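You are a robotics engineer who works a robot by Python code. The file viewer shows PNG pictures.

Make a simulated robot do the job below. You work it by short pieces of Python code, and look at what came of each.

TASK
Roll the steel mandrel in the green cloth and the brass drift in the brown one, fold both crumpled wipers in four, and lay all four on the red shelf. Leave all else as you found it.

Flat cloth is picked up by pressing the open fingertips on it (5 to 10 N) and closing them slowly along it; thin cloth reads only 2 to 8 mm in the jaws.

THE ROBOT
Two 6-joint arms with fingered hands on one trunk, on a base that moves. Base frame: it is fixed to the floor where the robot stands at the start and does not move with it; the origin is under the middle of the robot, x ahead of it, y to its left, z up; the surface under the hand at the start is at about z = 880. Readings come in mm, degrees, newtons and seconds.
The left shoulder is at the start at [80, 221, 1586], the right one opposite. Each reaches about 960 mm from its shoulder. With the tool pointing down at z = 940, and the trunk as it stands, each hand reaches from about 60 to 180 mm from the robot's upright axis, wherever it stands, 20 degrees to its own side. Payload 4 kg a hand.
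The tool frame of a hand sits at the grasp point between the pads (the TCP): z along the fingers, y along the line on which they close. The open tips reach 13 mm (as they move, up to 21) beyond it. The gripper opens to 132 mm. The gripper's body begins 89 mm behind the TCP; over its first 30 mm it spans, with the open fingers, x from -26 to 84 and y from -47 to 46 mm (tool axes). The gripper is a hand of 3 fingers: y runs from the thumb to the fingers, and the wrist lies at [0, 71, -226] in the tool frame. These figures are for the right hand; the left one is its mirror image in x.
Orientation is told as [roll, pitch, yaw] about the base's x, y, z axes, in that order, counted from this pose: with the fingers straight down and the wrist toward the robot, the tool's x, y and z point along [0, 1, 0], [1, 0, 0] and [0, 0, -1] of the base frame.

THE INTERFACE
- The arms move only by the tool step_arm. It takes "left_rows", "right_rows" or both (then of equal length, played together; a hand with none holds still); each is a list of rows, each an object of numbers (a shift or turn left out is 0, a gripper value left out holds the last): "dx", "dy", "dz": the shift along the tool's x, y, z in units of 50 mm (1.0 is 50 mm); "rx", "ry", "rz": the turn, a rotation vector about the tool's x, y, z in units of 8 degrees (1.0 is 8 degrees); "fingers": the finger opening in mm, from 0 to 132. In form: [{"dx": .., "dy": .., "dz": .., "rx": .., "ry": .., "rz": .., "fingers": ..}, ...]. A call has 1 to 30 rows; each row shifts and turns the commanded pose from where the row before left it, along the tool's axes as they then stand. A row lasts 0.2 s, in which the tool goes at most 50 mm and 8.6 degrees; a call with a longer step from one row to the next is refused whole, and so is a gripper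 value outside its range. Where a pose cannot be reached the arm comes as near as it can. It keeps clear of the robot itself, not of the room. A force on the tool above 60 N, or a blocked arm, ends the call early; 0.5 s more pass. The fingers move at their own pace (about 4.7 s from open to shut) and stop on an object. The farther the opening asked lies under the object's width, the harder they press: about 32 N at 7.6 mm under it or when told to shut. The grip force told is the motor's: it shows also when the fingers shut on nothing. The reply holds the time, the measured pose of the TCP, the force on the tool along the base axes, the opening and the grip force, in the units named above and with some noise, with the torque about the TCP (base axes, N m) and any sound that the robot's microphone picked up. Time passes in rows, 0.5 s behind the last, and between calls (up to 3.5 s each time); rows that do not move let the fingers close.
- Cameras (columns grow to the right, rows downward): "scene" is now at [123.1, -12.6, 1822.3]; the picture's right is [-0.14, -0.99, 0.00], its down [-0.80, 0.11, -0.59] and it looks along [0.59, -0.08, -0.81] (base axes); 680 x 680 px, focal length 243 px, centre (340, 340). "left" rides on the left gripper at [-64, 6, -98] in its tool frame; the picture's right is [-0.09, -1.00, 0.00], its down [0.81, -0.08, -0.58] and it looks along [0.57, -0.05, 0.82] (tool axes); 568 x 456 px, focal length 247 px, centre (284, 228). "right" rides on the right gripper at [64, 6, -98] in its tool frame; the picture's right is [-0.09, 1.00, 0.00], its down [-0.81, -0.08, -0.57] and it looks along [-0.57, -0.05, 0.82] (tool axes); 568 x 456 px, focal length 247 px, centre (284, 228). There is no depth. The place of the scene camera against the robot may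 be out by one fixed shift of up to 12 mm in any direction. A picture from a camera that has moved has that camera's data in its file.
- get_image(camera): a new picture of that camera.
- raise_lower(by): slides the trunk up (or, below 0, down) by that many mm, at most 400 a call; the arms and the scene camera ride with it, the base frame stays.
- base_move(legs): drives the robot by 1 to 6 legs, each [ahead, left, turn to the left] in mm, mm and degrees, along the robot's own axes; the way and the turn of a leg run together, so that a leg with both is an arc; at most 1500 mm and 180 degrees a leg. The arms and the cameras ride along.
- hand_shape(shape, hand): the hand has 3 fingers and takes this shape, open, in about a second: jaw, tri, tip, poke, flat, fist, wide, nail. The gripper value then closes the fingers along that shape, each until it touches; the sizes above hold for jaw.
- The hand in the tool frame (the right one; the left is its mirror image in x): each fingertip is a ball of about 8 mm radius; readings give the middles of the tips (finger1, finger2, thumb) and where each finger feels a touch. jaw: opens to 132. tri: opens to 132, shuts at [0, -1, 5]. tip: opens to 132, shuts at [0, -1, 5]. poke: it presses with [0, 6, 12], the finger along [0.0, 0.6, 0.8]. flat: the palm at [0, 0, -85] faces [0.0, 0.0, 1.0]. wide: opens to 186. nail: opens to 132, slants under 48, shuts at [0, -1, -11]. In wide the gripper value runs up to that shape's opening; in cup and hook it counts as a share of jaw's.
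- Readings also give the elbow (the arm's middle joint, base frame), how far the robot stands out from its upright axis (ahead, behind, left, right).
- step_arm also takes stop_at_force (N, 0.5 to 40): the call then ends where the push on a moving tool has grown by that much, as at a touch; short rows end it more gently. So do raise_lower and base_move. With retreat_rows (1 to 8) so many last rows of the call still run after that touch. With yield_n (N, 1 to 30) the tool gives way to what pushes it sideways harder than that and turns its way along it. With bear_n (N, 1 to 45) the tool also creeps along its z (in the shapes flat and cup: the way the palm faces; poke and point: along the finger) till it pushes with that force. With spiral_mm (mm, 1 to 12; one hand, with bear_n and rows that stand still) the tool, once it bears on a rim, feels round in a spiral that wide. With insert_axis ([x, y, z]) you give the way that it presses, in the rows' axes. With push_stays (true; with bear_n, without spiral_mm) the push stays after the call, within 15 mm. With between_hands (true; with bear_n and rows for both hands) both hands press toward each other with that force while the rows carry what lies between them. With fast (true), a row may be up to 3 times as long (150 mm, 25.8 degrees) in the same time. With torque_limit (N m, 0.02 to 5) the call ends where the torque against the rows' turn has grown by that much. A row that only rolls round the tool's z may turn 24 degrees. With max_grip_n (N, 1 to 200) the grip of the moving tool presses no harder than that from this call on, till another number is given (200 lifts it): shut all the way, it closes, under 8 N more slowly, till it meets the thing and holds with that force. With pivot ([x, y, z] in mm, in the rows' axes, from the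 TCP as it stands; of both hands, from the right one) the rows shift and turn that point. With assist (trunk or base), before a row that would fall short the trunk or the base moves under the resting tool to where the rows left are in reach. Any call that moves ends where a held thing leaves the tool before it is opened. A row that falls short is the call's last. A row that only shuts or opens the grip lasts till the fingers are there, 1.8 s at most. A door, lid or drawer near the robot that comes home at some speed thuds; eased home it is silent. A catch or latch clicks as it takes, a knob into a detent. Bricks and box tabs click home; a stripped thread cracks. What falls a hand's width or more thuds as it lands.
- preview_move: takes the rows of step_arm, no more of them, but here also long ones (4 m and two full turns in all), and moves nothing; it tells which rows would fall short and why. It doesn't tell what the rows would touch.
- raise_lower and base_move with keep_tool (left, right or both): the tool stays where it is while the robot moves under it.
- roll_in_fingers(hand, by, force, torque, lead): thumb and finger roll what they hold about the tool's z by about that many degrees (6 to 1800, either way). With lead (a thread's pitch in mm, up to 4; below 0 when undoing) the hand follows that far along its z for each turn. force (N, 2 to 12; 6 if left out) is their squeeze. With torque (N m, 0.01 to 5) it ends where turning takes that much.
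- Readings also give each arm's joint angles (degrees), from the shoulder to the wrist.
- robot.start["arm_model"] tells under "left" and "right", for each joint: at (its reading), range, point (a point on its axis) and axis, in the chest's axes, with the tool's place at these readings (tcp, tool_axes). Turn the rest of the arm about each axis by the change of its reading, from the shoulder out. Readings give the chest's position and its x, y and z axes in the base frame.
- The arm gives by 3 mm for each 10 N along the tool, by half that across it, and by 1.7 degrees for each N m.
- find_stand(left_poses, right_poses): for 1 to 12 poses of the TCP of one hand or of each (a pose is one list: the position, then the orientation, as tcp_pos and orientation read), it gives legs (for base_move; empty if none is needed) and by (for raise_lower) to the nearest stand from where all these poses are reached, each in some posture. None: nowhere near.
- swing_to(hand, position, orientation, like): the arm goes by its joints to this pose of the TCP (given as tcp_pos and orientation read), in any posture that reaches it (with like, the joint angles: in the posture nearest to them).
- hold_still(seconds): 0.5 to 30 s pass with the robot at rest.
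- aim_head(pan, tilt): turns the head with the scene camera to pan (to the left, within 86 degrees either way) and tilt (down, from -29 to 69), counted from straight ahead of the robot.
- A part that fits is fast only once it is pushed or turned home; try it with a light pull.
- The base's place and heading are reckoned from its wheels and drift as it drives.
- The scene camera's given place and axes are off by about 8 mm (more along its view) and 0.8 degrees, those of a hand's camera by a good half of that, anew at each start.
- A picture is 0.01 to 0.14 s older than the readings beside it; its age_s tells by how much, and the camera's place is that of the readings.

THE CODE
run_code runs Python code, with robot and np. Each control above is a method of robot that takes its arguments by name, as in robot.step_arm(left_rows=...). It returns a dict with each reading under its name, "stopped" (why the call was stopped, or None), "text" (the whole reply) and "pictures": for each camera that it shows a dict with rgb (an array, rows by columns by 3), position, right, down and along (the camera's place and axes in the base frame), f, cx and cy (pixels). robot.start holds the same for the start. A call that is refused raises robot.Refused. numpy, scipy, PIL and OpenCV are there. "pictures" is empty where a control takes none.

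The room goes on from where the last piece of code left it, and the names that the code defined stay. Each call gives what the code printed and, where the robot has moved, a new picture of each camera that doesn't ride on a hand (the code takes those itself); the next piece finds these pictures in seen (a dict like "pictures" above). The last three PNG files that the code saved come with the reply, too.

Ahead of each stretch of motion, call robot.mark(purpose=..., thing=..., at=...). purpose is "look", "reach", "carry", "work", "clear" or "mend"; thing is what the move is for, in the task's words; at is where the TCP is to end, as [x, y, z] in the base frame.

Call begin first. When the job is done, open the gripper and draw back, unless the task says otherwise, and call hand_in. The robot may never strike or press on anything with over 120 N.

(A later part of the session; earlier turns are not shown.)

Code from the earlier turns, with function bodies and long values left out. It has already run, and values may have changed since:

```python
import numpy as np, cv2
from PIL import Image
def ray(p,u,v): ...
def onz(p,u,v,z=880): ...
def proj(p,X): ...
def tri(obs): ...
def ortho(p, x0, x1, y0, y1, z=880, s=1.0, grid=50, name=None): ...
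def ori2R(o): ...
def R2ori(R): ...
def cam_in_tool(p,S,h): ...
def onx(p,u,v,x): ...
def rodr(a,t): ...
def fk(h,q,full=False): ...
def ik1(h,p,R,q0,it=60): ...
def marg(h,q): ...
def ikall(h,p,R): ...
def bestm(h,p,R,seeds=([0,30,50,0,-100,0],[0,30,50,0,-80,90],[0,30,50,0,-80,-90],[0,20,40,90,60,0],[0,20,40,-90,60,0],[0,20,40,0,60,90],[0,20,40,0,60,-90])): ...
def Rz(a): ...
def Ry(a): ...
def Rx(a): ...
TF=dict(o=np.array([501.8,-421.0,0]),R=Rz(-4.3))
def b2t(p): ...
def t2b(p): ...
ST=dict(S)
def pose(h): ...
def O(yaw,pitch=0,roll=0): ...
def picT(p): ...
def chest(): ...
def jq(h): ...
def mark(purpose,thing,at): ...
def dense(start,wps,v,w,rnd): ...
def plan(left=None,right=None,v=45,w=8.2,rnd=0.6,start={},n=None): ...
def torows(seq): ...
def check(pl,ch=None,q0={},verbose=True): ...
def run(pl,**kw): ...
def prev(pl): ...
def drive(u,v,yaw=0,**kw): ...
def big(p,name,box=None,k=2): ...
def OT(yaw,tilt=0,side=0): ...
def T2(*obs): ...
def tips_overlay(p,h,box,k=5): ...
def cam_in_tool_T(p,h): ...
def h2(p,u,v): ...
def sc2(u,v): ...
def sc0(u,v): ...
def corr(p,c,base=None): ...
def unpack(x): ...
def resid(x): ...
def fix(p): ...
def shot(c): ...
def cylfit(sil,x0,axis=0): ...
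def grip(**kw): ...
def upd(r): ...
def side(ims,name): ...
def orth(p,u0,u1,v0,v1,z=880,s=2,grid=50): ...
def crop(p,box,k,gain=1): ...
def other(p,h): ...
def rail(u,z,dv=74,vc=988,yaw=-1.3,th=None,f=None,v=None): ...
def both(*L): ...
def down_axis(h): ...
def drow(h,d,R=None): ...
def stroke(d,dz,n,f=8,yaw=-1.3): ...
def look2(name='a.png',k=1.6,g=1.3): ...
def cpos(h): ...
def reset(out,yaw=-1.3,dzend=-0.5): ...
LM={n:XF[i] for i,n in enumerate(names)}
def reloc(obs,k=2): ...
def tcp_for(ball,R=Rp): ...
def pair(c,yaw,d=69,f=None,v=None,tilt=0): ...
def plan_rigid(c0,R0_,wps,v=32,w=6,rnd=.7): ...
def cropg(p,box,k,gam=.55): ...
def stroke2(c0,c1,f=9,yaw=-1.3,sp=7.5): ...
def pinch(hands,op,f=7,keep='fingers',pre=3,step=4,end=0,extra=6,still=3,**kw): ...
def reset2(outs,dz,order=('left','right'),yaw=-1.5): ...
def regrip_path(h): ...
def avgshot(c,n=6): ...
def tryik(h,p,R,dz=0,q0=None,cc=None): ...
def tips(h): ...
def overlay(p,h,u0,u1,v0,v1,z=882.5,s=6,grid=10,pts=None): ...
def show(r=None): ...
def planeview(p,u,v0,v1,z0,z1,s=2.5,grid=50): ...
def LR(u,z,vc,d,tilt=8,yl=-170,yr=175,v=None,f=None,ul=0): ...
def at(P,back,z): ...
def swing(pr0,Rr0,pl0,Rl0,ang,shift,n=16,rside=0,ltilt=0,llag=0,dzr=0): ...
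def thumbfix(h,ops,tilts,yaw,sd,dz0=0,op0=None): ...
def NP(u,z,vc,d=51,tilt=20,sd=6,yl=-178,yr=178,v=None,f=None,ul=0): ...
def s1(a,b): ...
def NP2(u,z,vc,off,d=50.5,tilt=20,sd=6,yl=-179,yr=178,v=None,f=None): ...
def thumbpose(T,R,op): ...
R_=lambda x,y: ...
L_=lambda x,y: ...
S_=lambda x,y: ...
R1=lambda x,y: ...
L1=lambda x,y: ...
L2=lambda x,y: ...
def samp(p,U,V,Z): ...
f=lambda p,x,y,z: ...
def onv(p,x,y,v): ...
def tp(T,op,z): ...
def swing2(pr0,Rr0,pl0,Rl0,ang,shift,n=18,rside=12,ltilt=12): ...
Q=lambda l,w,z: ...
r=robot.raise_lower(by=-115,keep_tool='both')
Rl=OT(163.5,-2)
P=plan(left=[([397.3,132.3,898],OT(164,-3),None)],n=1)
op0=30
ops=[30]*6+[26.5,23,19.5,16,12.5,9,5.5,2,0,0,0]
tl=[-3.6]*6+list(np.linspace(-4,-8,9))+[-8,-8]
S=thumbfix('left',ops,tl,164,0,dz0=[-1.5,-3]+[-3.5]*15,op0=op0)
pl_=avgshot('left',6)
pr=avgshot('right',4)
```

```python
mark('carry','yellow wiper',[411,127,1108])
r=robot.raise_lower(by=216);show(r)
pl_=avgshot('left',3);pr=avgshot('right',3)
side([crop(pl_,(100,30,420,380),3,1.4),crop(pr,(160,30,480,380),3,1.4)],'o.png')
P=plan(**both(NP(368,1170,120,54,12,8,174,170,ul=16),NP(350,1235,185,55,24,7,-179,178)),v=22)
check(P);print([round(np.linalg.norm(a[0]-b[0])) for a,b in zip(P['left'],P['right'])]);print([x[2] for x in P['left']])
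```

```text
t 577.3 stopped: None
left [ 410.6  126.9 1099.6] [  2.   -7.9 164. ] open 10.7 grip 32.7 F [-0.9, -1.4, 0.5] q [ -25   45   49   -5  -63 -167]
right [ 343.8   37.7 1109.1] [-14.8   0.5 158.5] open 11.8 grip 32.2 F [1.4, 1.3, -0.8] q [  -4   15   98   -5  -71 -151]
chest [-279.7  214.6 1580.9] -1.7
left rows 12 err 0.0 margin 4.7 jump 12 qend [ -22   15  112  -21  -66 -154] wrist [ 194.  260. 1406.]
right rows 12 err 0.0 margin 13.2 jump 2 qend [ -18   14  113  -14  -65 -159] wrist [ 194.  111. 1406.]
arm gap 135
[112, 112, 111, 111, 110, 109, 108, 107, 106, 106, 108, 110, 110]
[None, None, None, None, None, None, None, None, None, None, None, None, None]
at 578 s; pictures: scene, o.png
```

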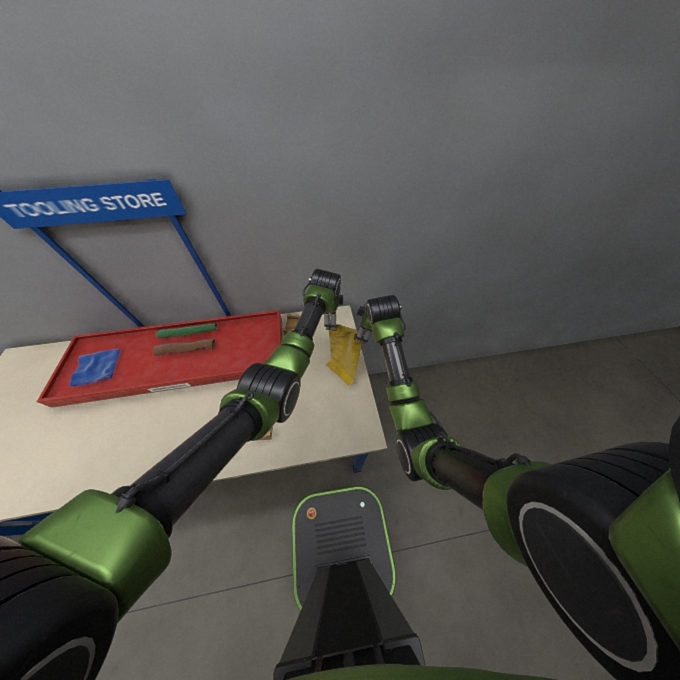

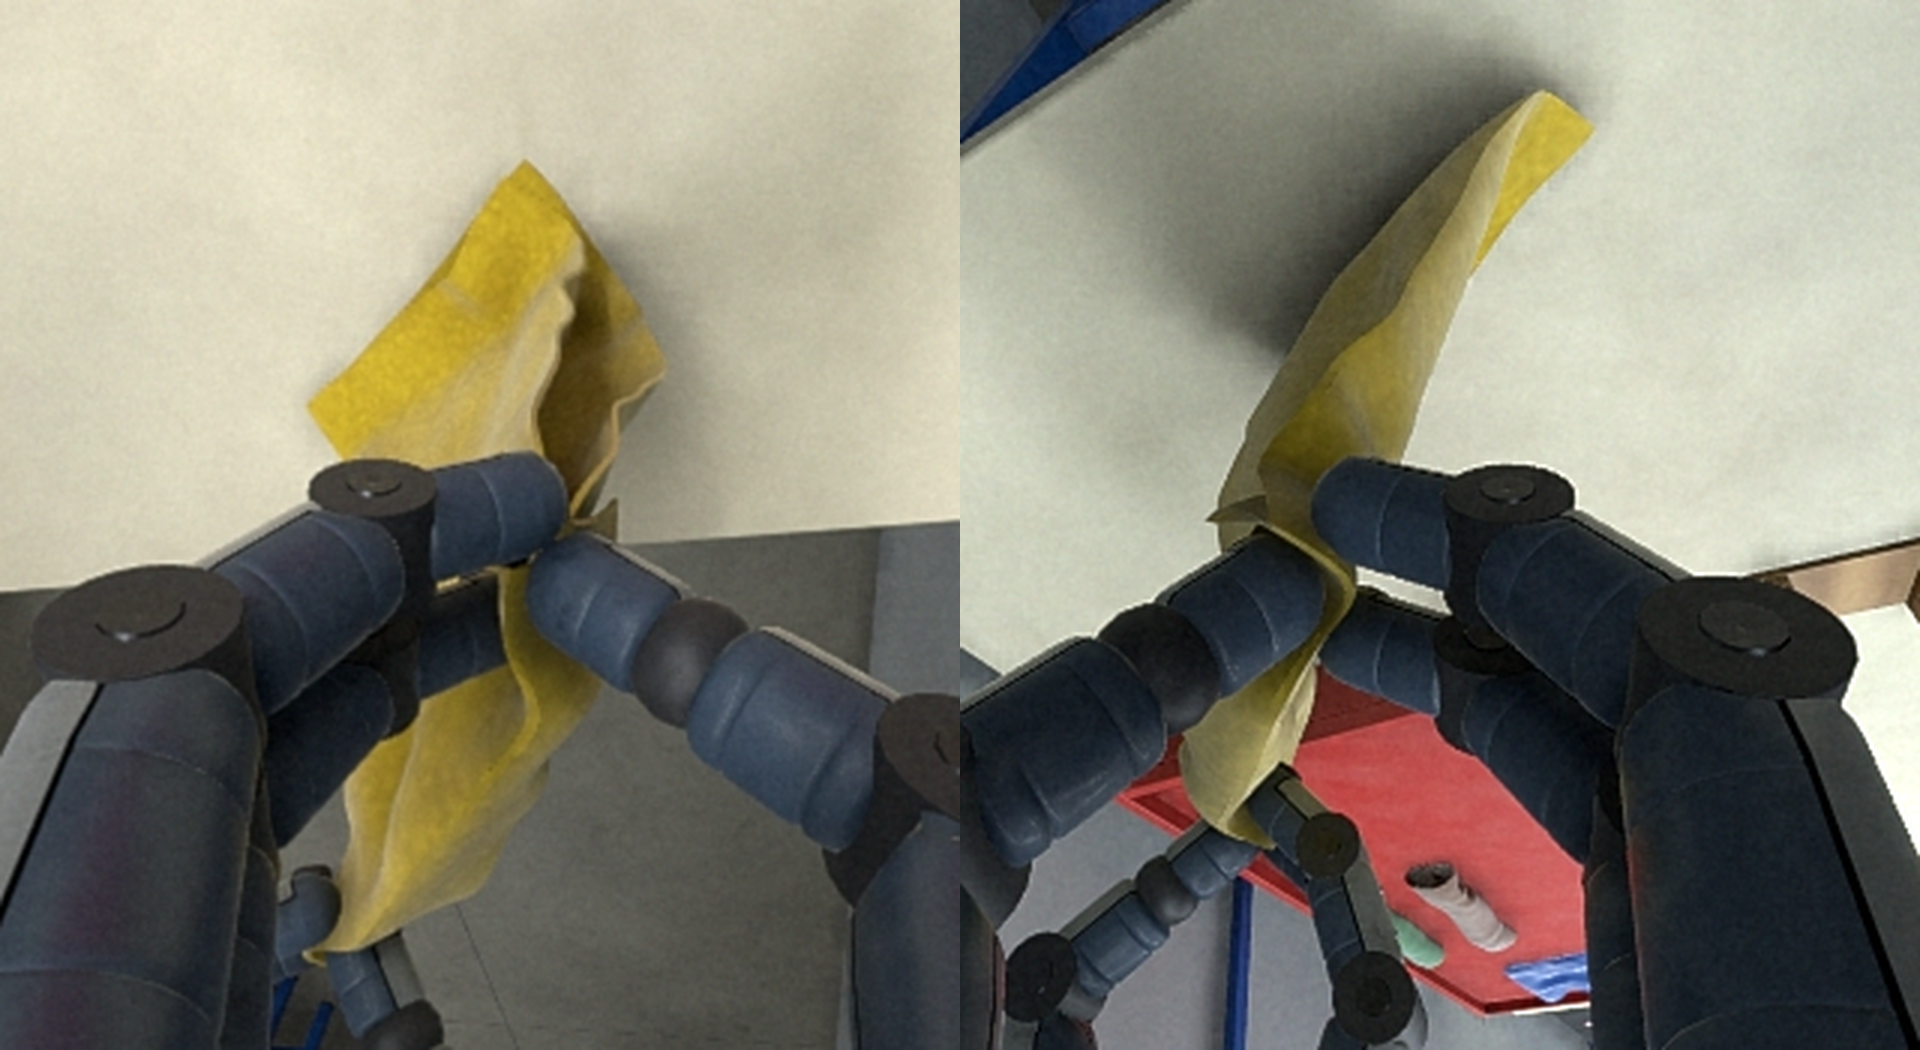

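```python
P=plan(**both(NP(385,1175,125,53,12,8,174,170,ul=16),NP(410,1245,215,53.5,22,7,-179,178)),v=22)
check(P);print([round(np.linalg.norm(a[0]-b[0])) for a,b in zip(P['left'],P['right'])])
mark('carry','yellow wiper',[590,520,1245])
run(P)
pl_=avgshot('left',2);pr=avgshot('right',2)
side([crop(pl_,(100,30,420,380),3,1.4),crop(pr,(160,30,480,380),3,1.4)],'o.png')
print(ST['robot x, y, heading'],np.round(b2t(ST['robot x, y, heading'][:2]+[0]),1),np.degrees(np.arctan2(TF['R'][1,0],TF['R'][0,0])))
```

```text
left rows 13 err 0.0 margin 4.7 jump 11 qend [ -16   23  103  -14  -65 -159] wrist [ 260.  289. 1422.]
right rows 13 err 0.0 margin 14.0 jump 2 qend [ -19   25  100  -15  -64 -157] wrist [ 260.  142. 1422.]
arm gap 133
[112, 112, 111, 108, 107, 105, 103, 103, 103, 103, 105, 106, 107, 107]
t 581.0 stopped: None
left [ 411.2  270.2 1245.8] [   8.2   21.8 -176.1] open 9.0 grip 31.7 F [0.1, -2.6, 1.2] q [ -16   23  105  -14  -66 -159]
right [ 410.4  162.3 1246.6] [ -8.4  21.6 175.1] open 11.4 grip 31.7 F [-0.1, 0.5, 0.0] q [ -20   25  102  -15  -66 -158]
chest [-279.5  215.6 1580.9] -1.7
[229.0, -183.0, -6.7] [-281.9  214.6    0. ] -5.203825728105491
at 581 s; pictures: scene, o.png
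```

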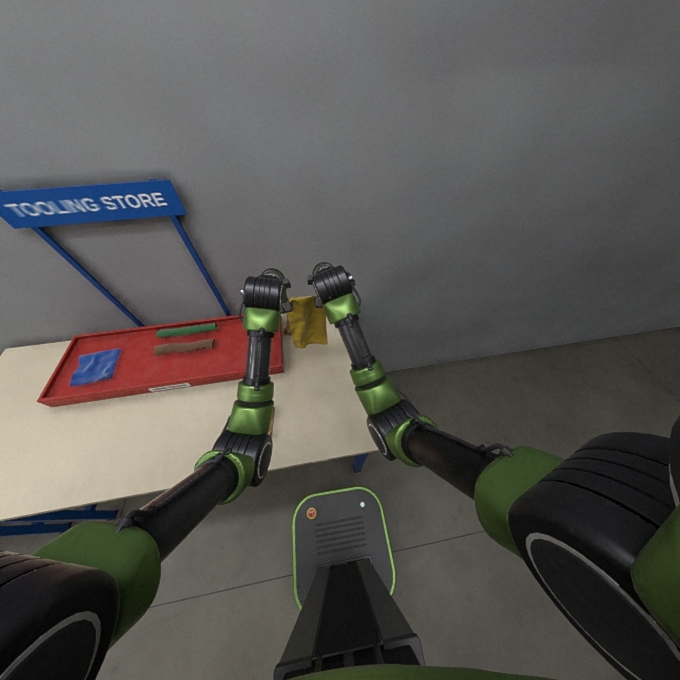

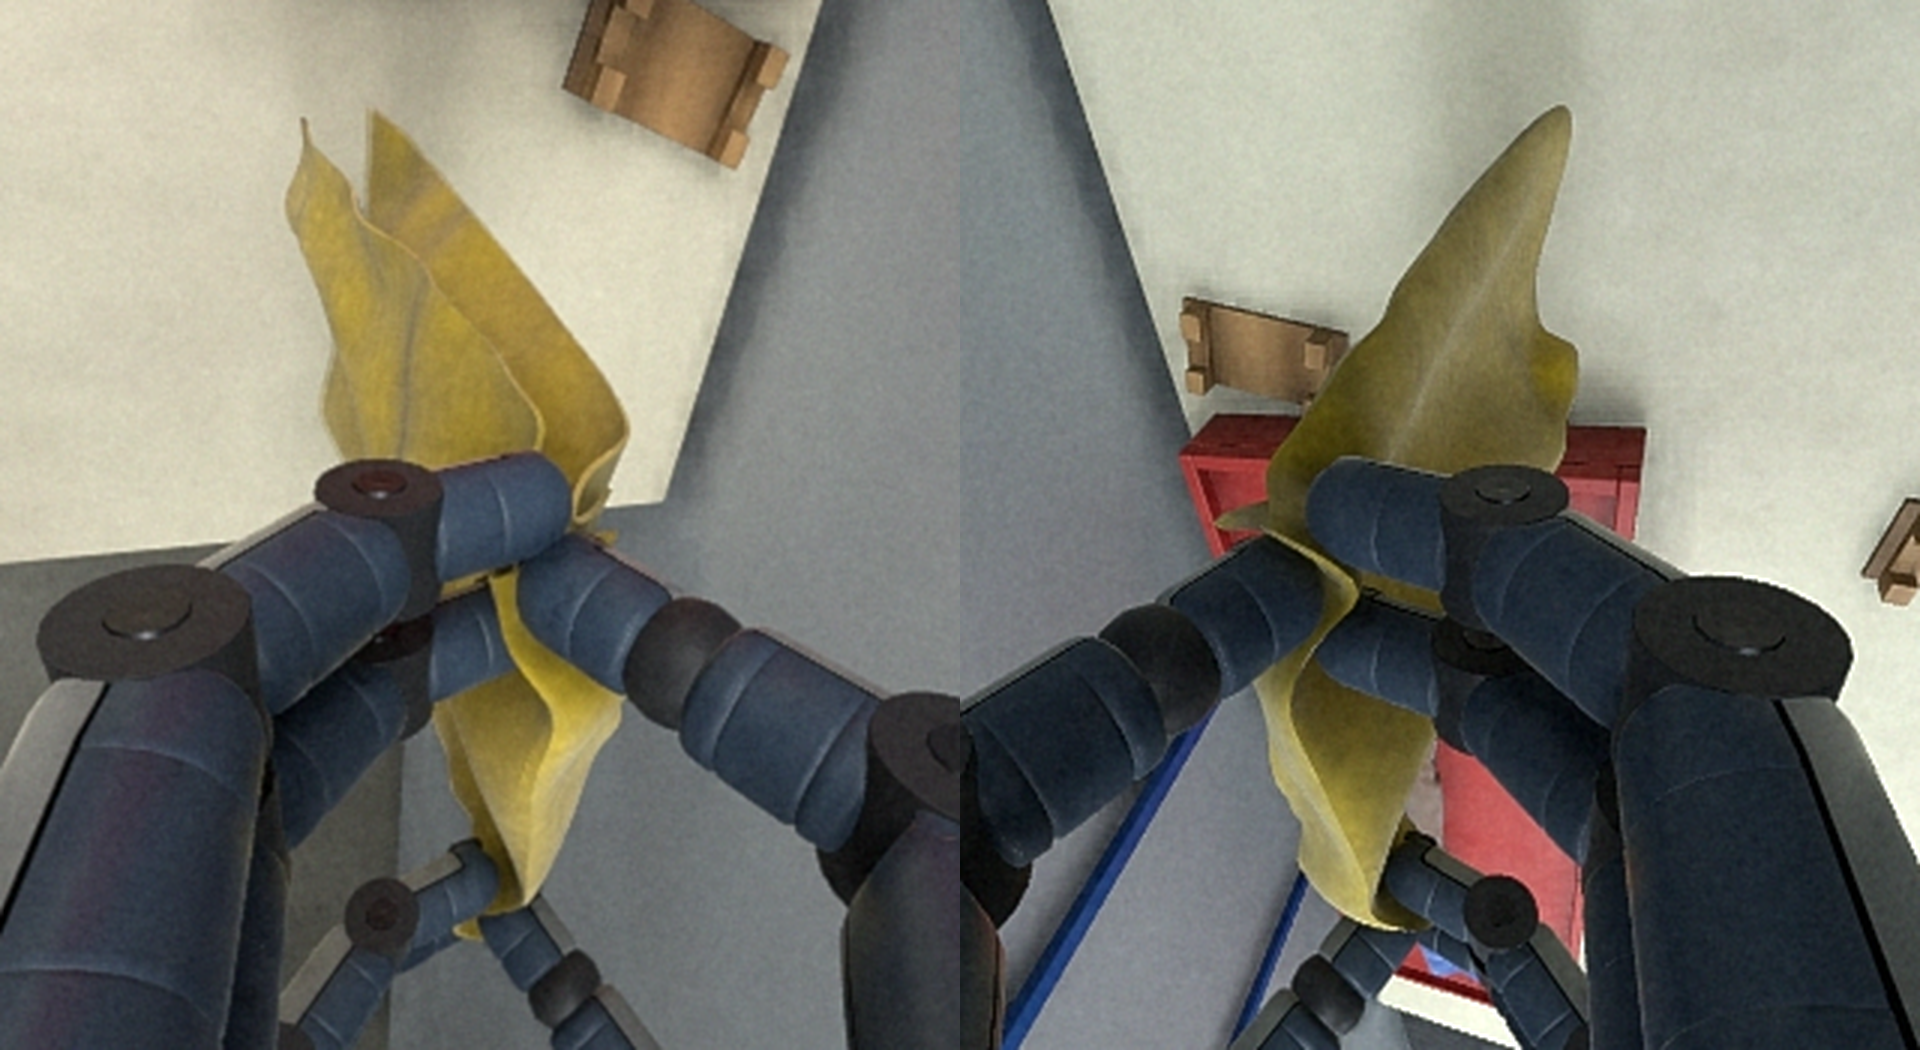

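```python
r=robot.base_move(legs=[[-3,135,0],[172,122,1.5]]);show(r);print('base',np.round(b2t(ST['robot x, y, heading'][:2]+[0]),1))
pl_=avgshot('left',3);pr=avgshot('right',3);ps=avgshot('scene',4)
big(pl_,'l.png',None,2.4);big(pr,'r.png',None,2.4)
for n in ('Xsct','Xsft','scb','tbr'): print(n,np.round(proj(pr,LM[n])*2.4),np.round(proj(pl_,LM[n])*2.4),np.round(proj(ps,LM[n]),1))
```

```text
t 586.2 stopped: None
left [ 581.7  542.  1246.4] [   8.2   21.9 -174.4] open 9.0 grip 31.7 F [0.2, -2.7, 1.0] q [ -16   23  105  -14  -66 -159]
right [ 584.4  434.1 1247.1] [ -8.4  21.6 176.8] open 11.4 grip 32.2 F [0.3, 1.1, 0.3] q [ -20   25  102  -15  -66 -158]
chest [-106.7  466.7 1580.9] -0.0
base [-109.3  465.5    0. ]
Xsct [1662. -245.] [117. 485.] [354.4 395.8]
Xsft [706. -34.] [607. 458.] [342.1 331.5]
scb [1543. -213.] [141. 433.] [353.9 401.8]
tbr [  422. -2828.] [588. 662.] [412.8 325.9]
at 587 s; pictures: scene, l.png, r.png
```

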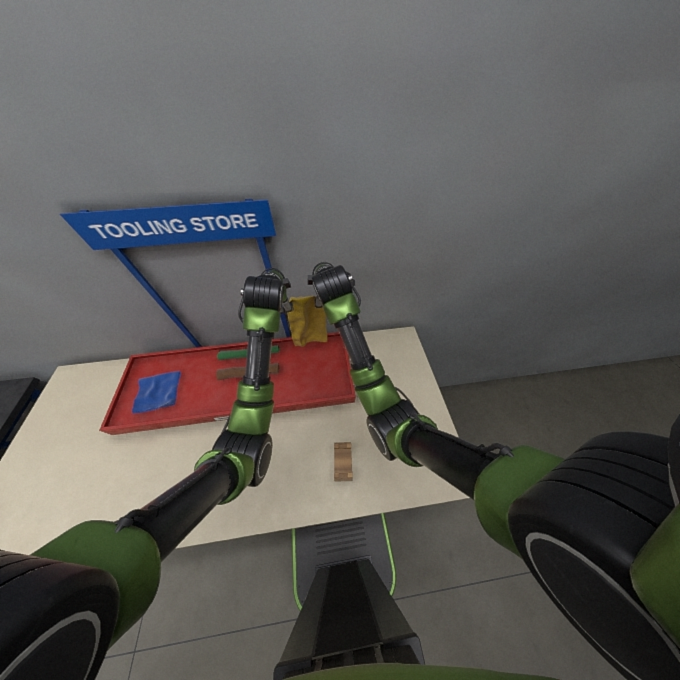

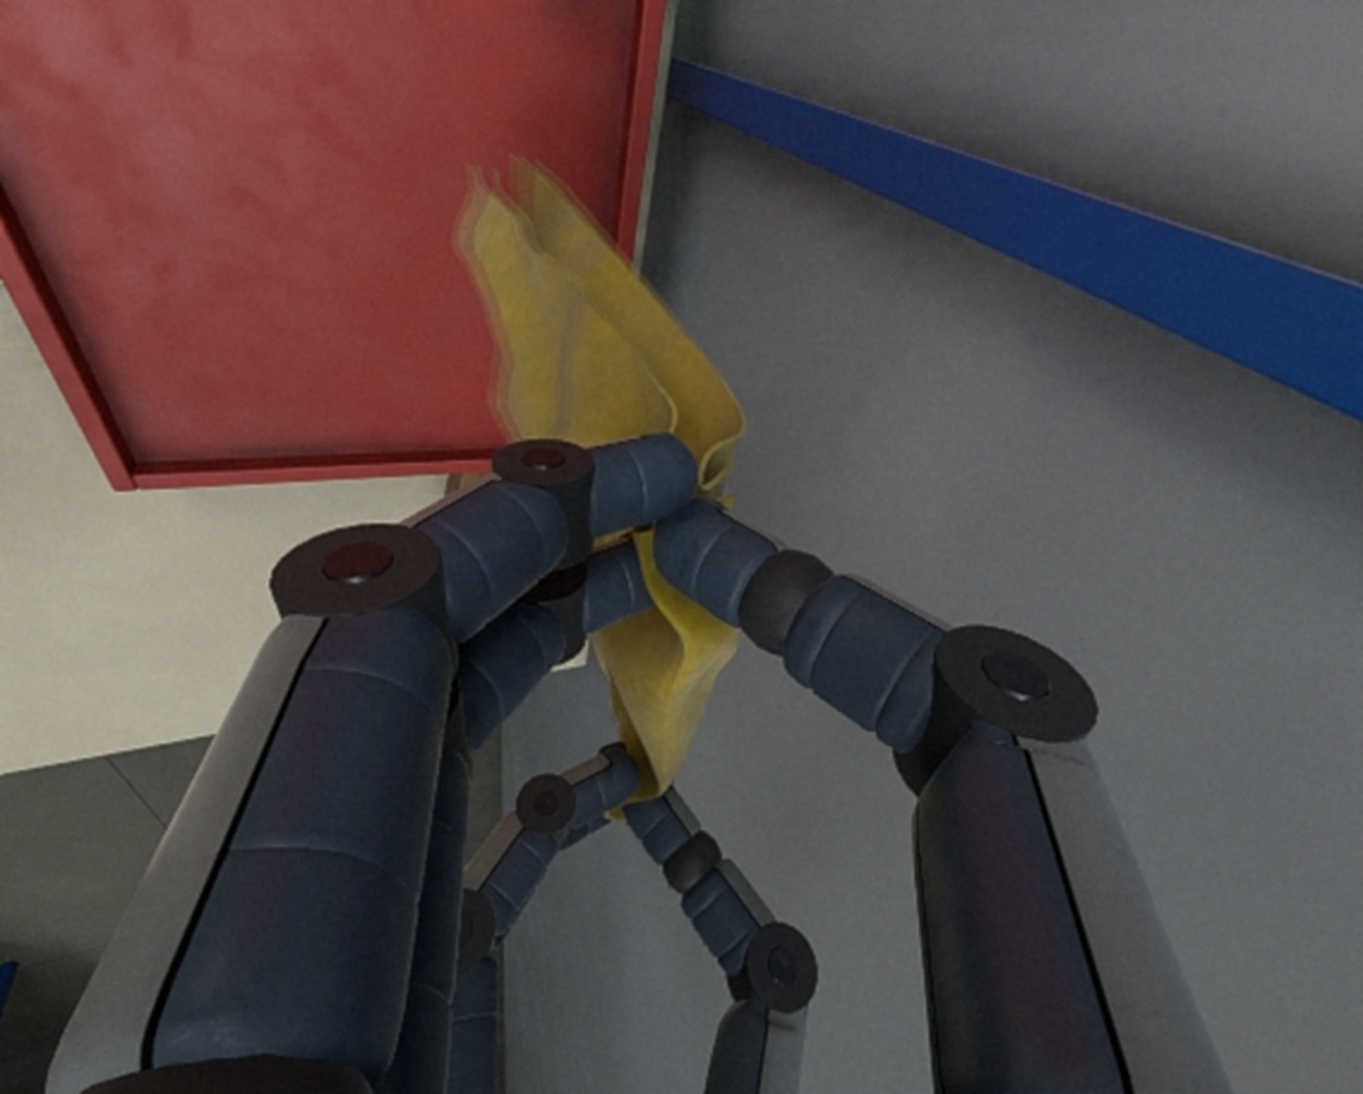

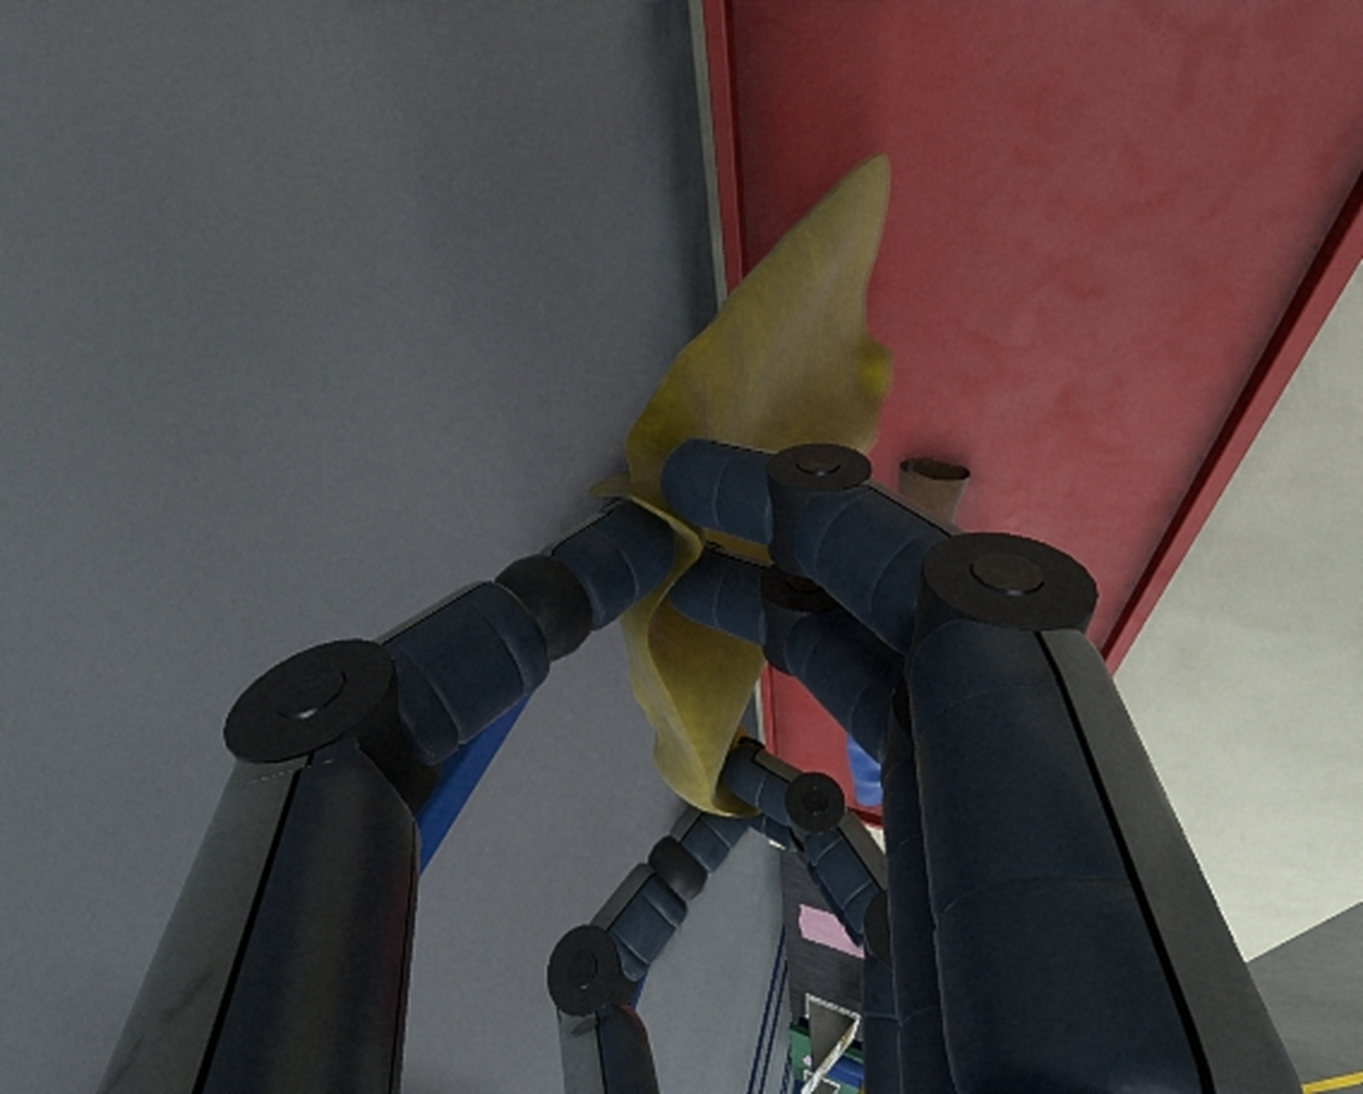

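```python
for q in [(680,60),(1000,165),(1360,288)]:
    print(q,[np.round(onv(pl_,*q,v)) for v in (600,612)])
print(onz(pl_,114/2.4,491/2.4,939),onz(pl_,664/2.4,20/2.4,939),onz(pr,900/2.4,465/2.4,935),onz(pr,968/2.4,470/2.4,935))
kw=dict(d=53.5,yl=-179,yr=178)
P=plan(**both(NP(625,1228,478,tilt=22,sd=7,v=12,**kw),NP(640,1202,476,tilt=21,sd=7,v=10,**kw),NP(562,1164,476,tilt=18,sd=7,v=20,**kw),NP(465,1100,476,tilt=12,sd=7,v=25,**kw),NP(338,997,476,tilt=5,sd=7,v=25,**kw)),v=25)
check(P);prev(P)
```

```text
(680, 60) [array([720., 600., 853.]), array([ 562.,  612., 1254.])]
(1000, 165) [array([ 735.,  600., 1134.]), array([ 564.,  612., 1294.])]
(1360, 288) [array([ 728.,  600., 1251.]), array([ 563.,  612., 1311.])]
[364.1 343.8 939. ] [674.4 616.7 939. ] [557.5 630.7 935. ] [512.  630.2 935. ]
left rows 26 err 0.0 margin 12.6 jump 3 qend [ -25  -11  108  -17  -54 -146] wrist [ 248.  555. 1209.]
right rows 26 err 0.0 margin 14.6 jump 3 qend [ -29  -10  107  -20  -56 -141] wrist [ 248.  398. 1209.]
arm gap 134
every row is in reach
left fingertips at the last pose, as now bent (base frame): [[870.0, 87.0, 991.0], [866.0, 63.0, 993.0], [878.0, 75.0, 999.0]]
right fingertips at the last pose, as now bent (base frame): [[856.0, -43.0, 991.0], [861.0, -19.0, 995.0], [872.0, -33.0, 997.0]]
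at 589 s; pictures: scene
```

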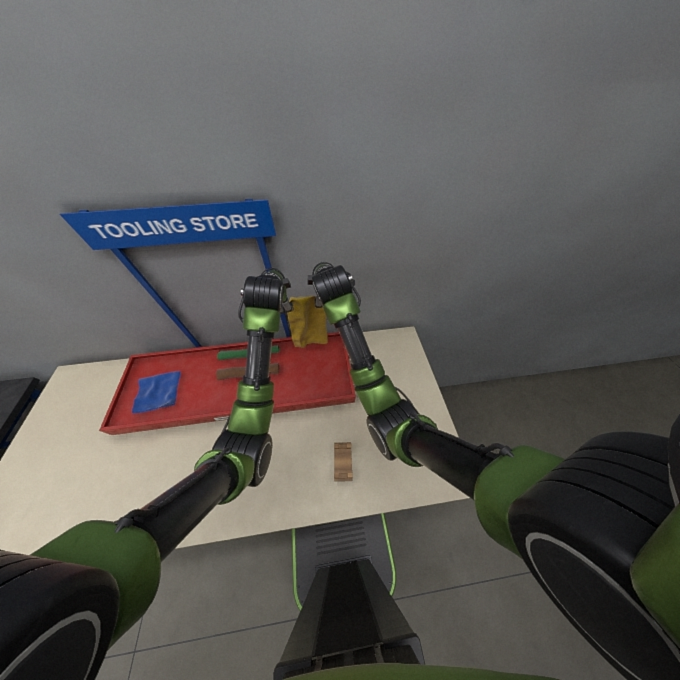

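```python
print(pose('left')[0],pose('right')[0])
p=avgshot('scene',2)
big(p,'s.png',None,2.4)
```

```text
[ 581.7  542.  1246.4] [ 584.4  434.1 1247.1]
at 589 s; pictures: s.png
```

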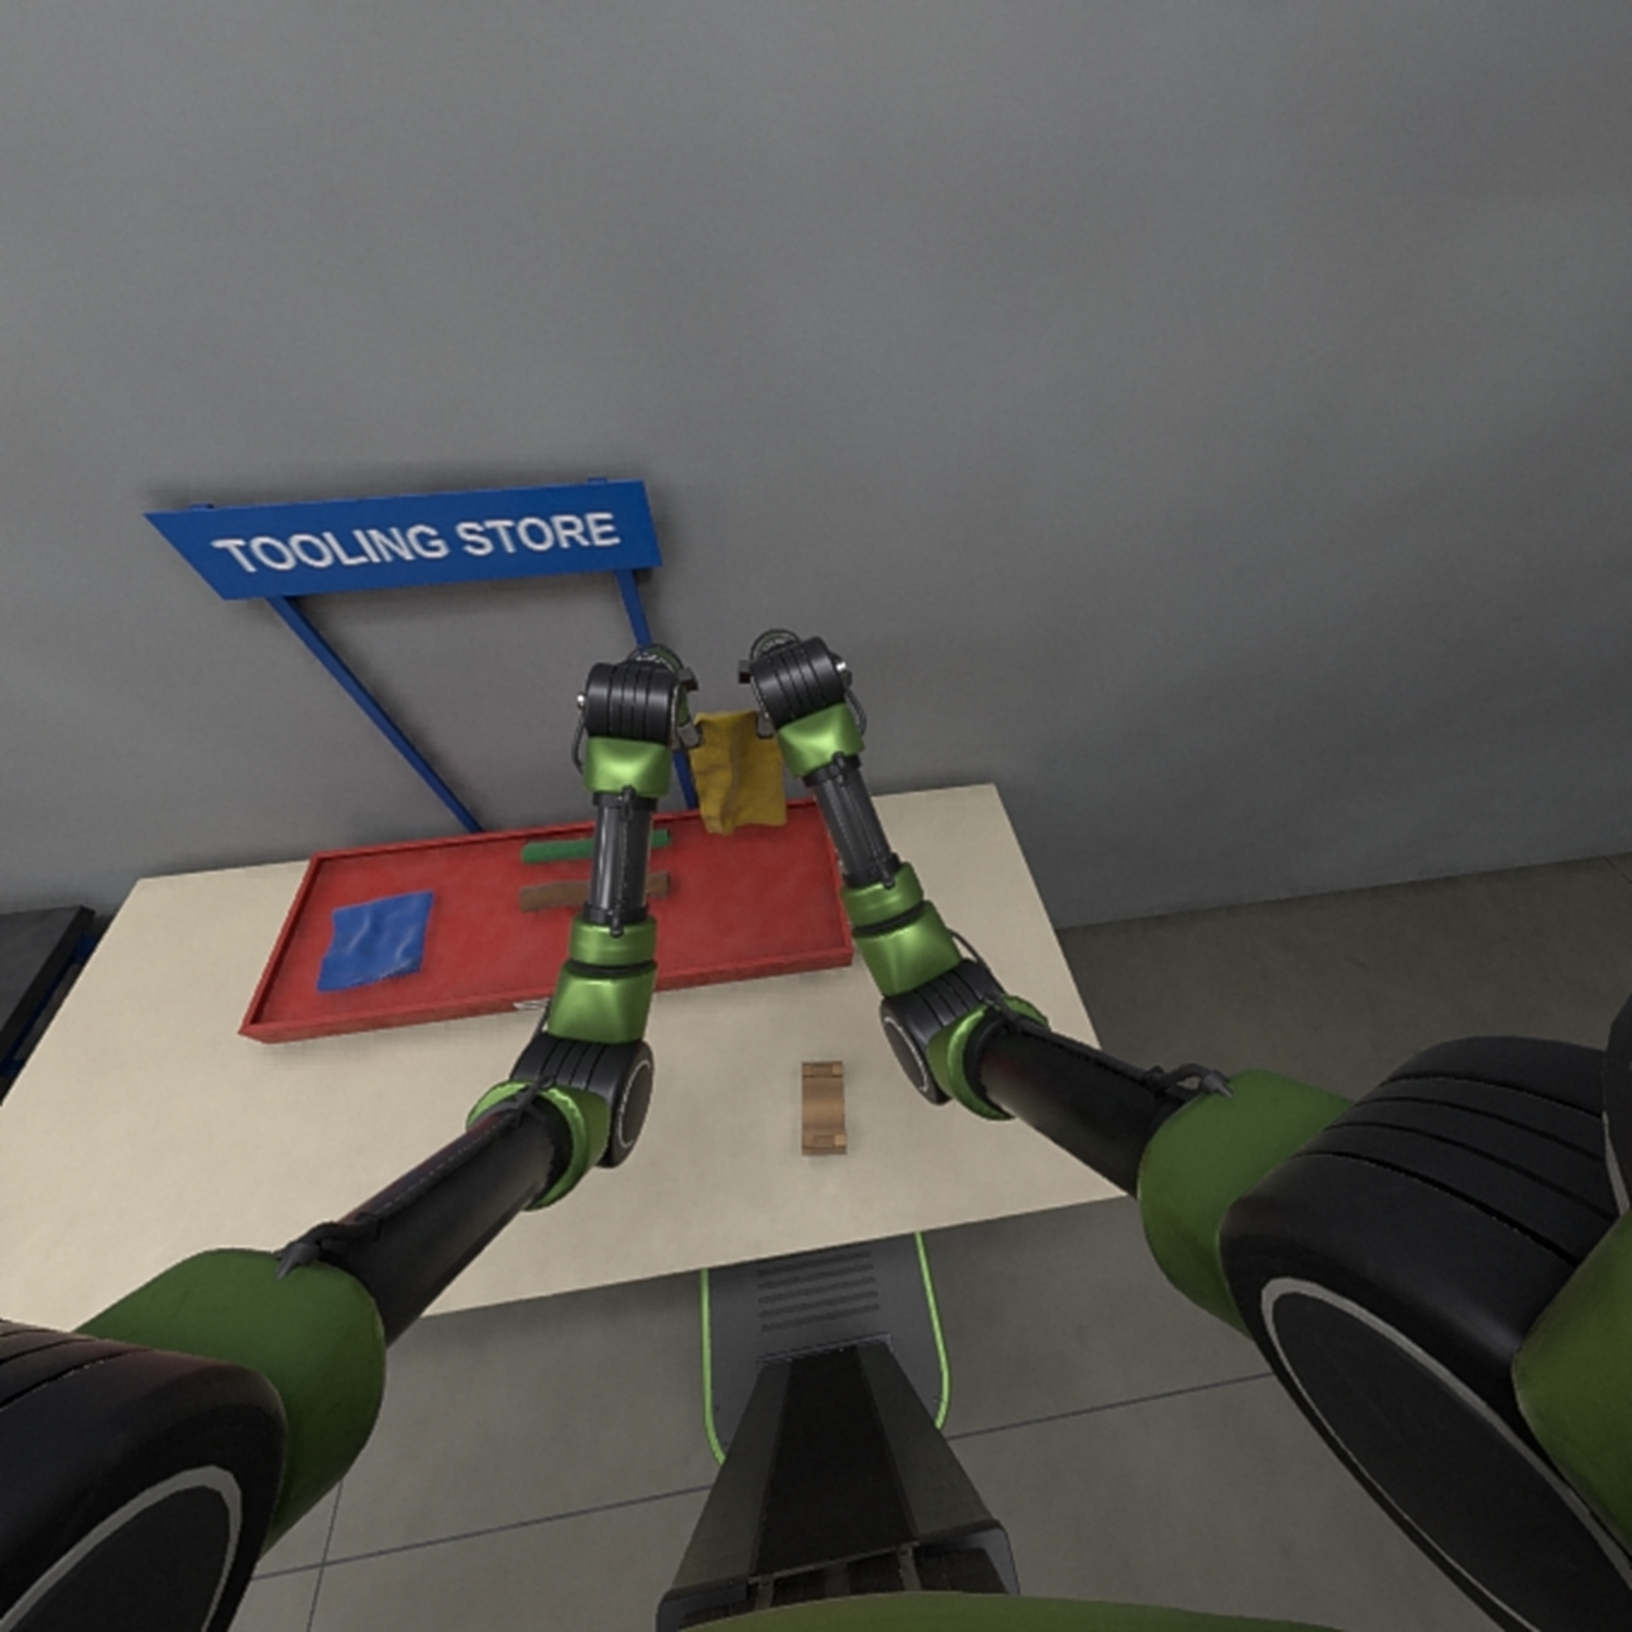

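```python
for s in P['left']: print(np.round(s[0]),s[2])
mark('work','yellow wiper',P['left'][-1][0])
run(P)
p=avgshot('scene',4)
L=avgshot('left',4);Rr=avgshot('right',4)
side([Image.fromarray(L['rgb']).resize((965,775)),Image.fromarray(Rr['rgb']).resize((965,775))],'h.png')
orth(p,250,700,320,680,z=928,s=3,grid=50).save('o.png')
```

```text
[ 582.  542. 1246.] None
[ 582.  542. 1246.] None
[ 587.  541. 1244.] None
[ 597.  538. 1240.] None
[ 608.  536. 1235.] None
[ 618.  533. 1231.] None
[ 626.  531. 1224.] None
[ 632.  531. 1216.] None
[ 636.  530. 1207.] None
[ 632.  530. 1199.] None
[ 616.  530. 1190.] None
[ 598.  530. 1182.] None
[ 581.  530. 1173.] None
[ 563.  530. 1164.] None
[ 542.  530. 1151.] None
[ 523.  530. 1138.] None
[ 502.  530. 1124.] None
[ 481.  530. 1110.] None
[ 462.  530. 1097.] None
[ 442.  530. 1081.] None
[ 423.  530. 1066.] None
[ 403.  530. 1050.] None
[ 385.  530. 1035.] None
[ 365.  530. 1019.] None
[ 347.  530. 1005.] None
[339. 530. 998.] None
[338. 530. 997.] None
t 594.4 stopped: None
left [338.7 530.4 996.7] [   7.3    4.8 -178.2] open 9.0 grip 31.4 F [0.5, -1.6, 0.9] q [ -26  -12  109  -17  -55 -146]
right [339.1 422.6 996.6] [ -7.4   4.5 177.3] open 11.4 grip 31.8 F [1.0, 0.5, 0.3] q [ -29  -10  108  -20  -57 -142]
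chest [-107.7  467.4 1580.9] -0.0
at 594 s; pictures: scene, h.png, o.png
```

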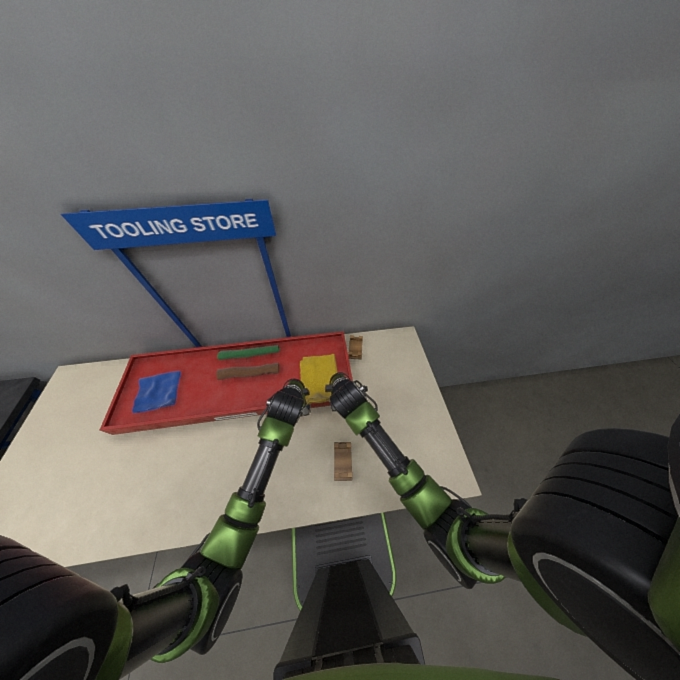

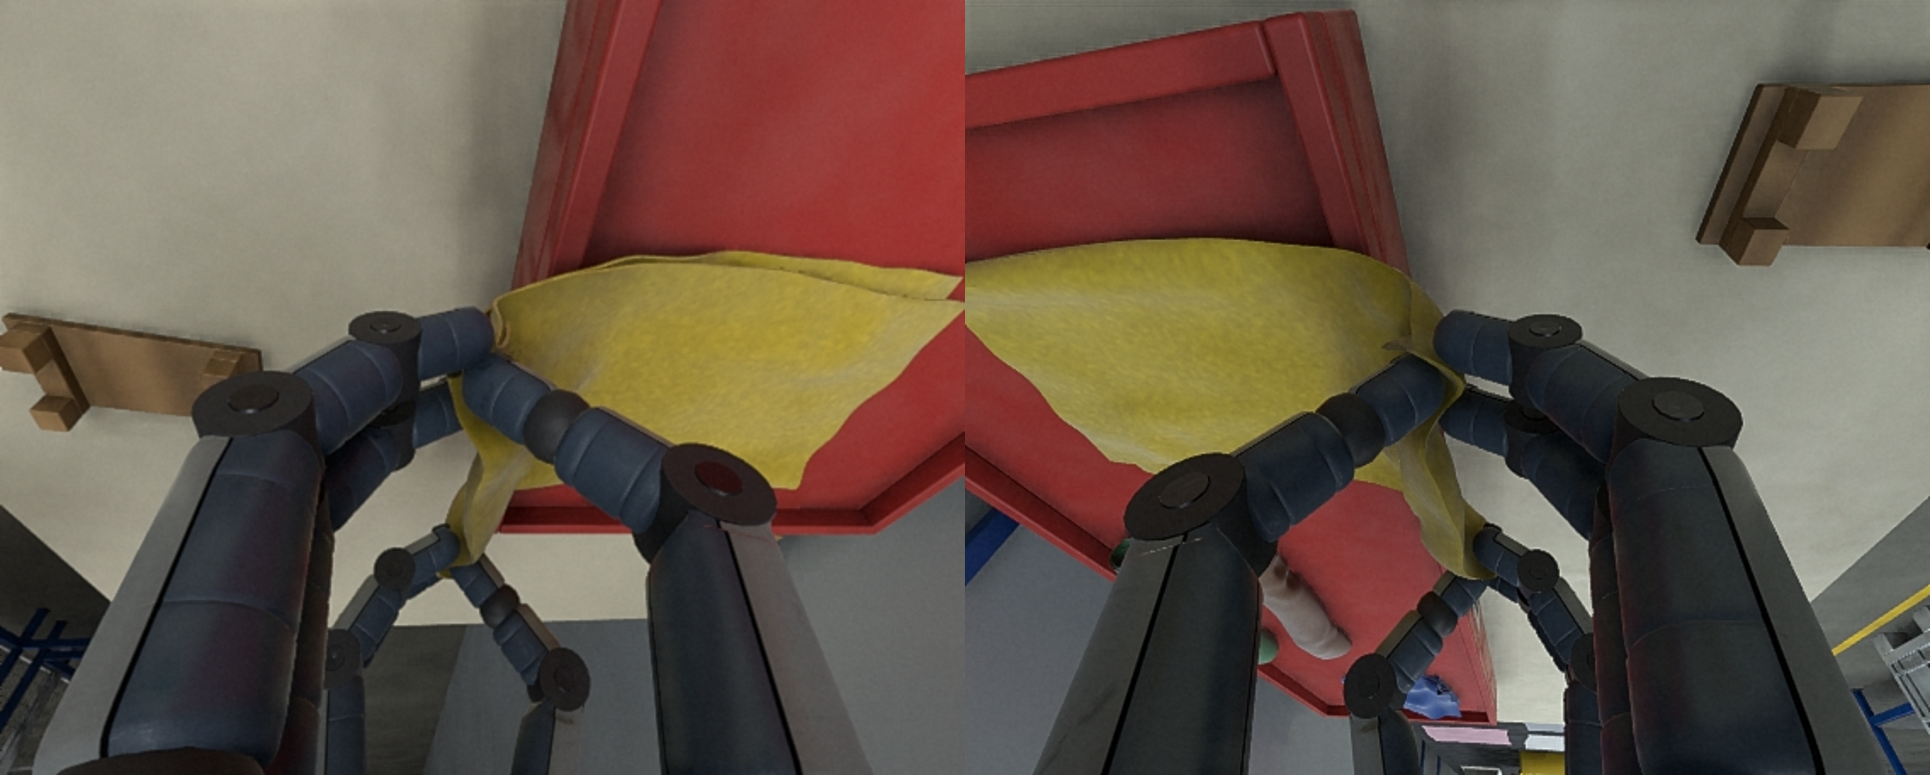

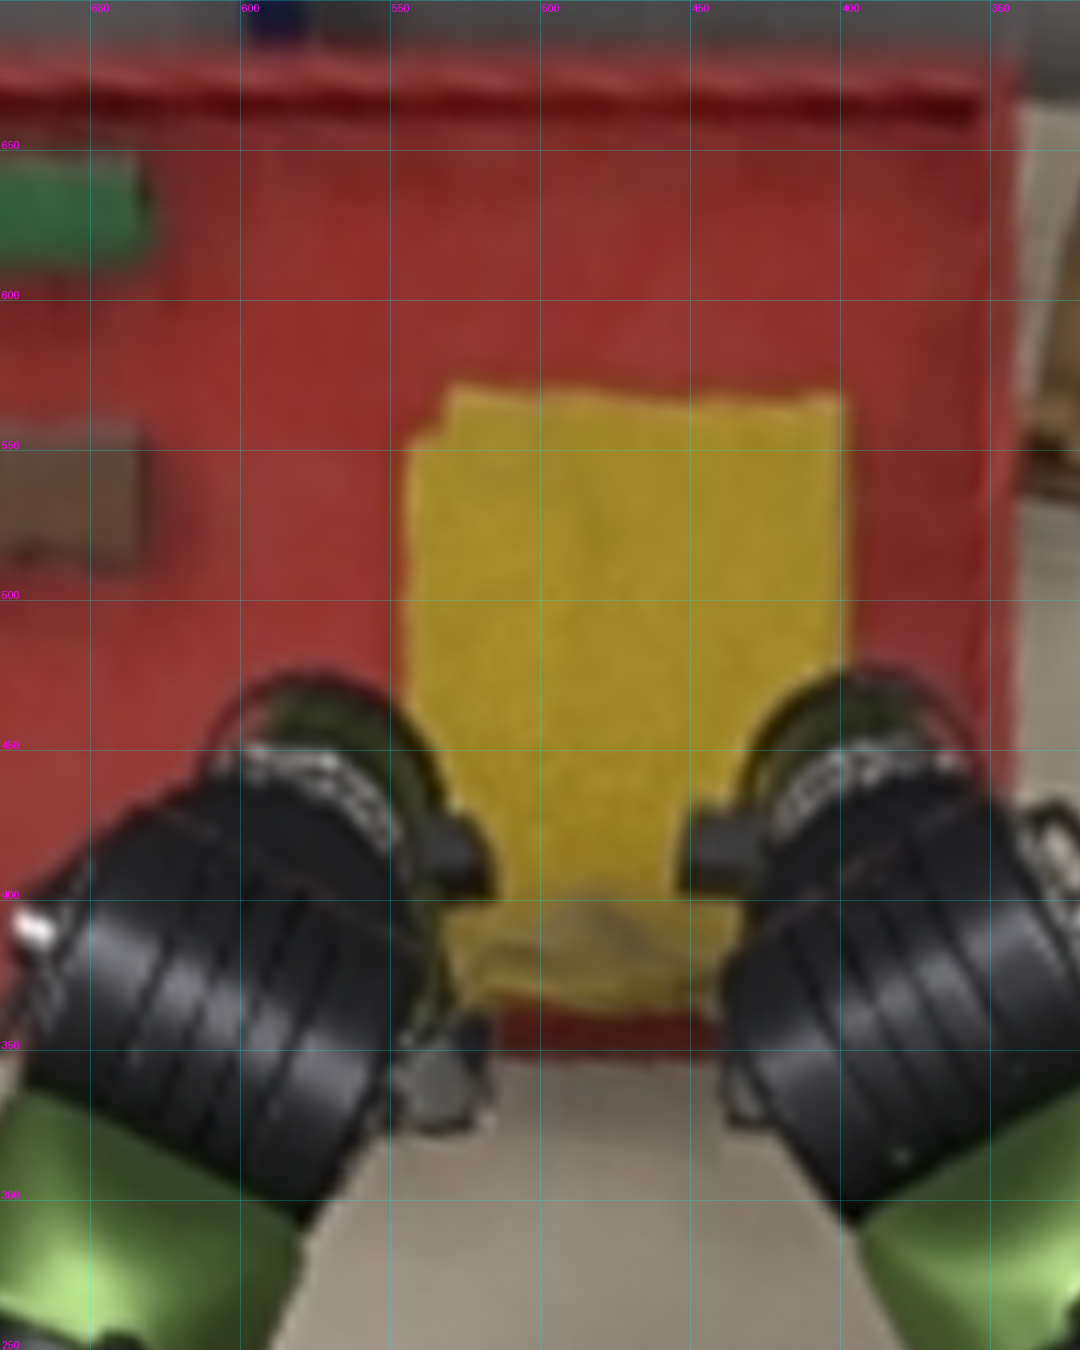

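```python
a=orth(L,300,620,360,600,z=927,s=3,grid=20);b=orth(Rr,300,620,360,600,z=927,s=3,grid=20)
side([a,b],'o.png')
side([crop(L,(200,130,400,360),4.5,1.3),crop(Rr,(170,130,370,360),4.5,1.3)],'c.png')
for h in('left','right'): print(h,[np.round(t,1) for t in tips(h)])
```

```text
left [array([331.8, 541.7, 991.6]), array([330.6, 518.2, 994.2]), array([340.7, 531.2, 999.1])]
right [array([329.9, 411.4, 991.5]), array([332.5, 435.6, 996.4]), array([345.5, 422.4, 997.5])]
at 594 s; pictures: o.png, c.png
```

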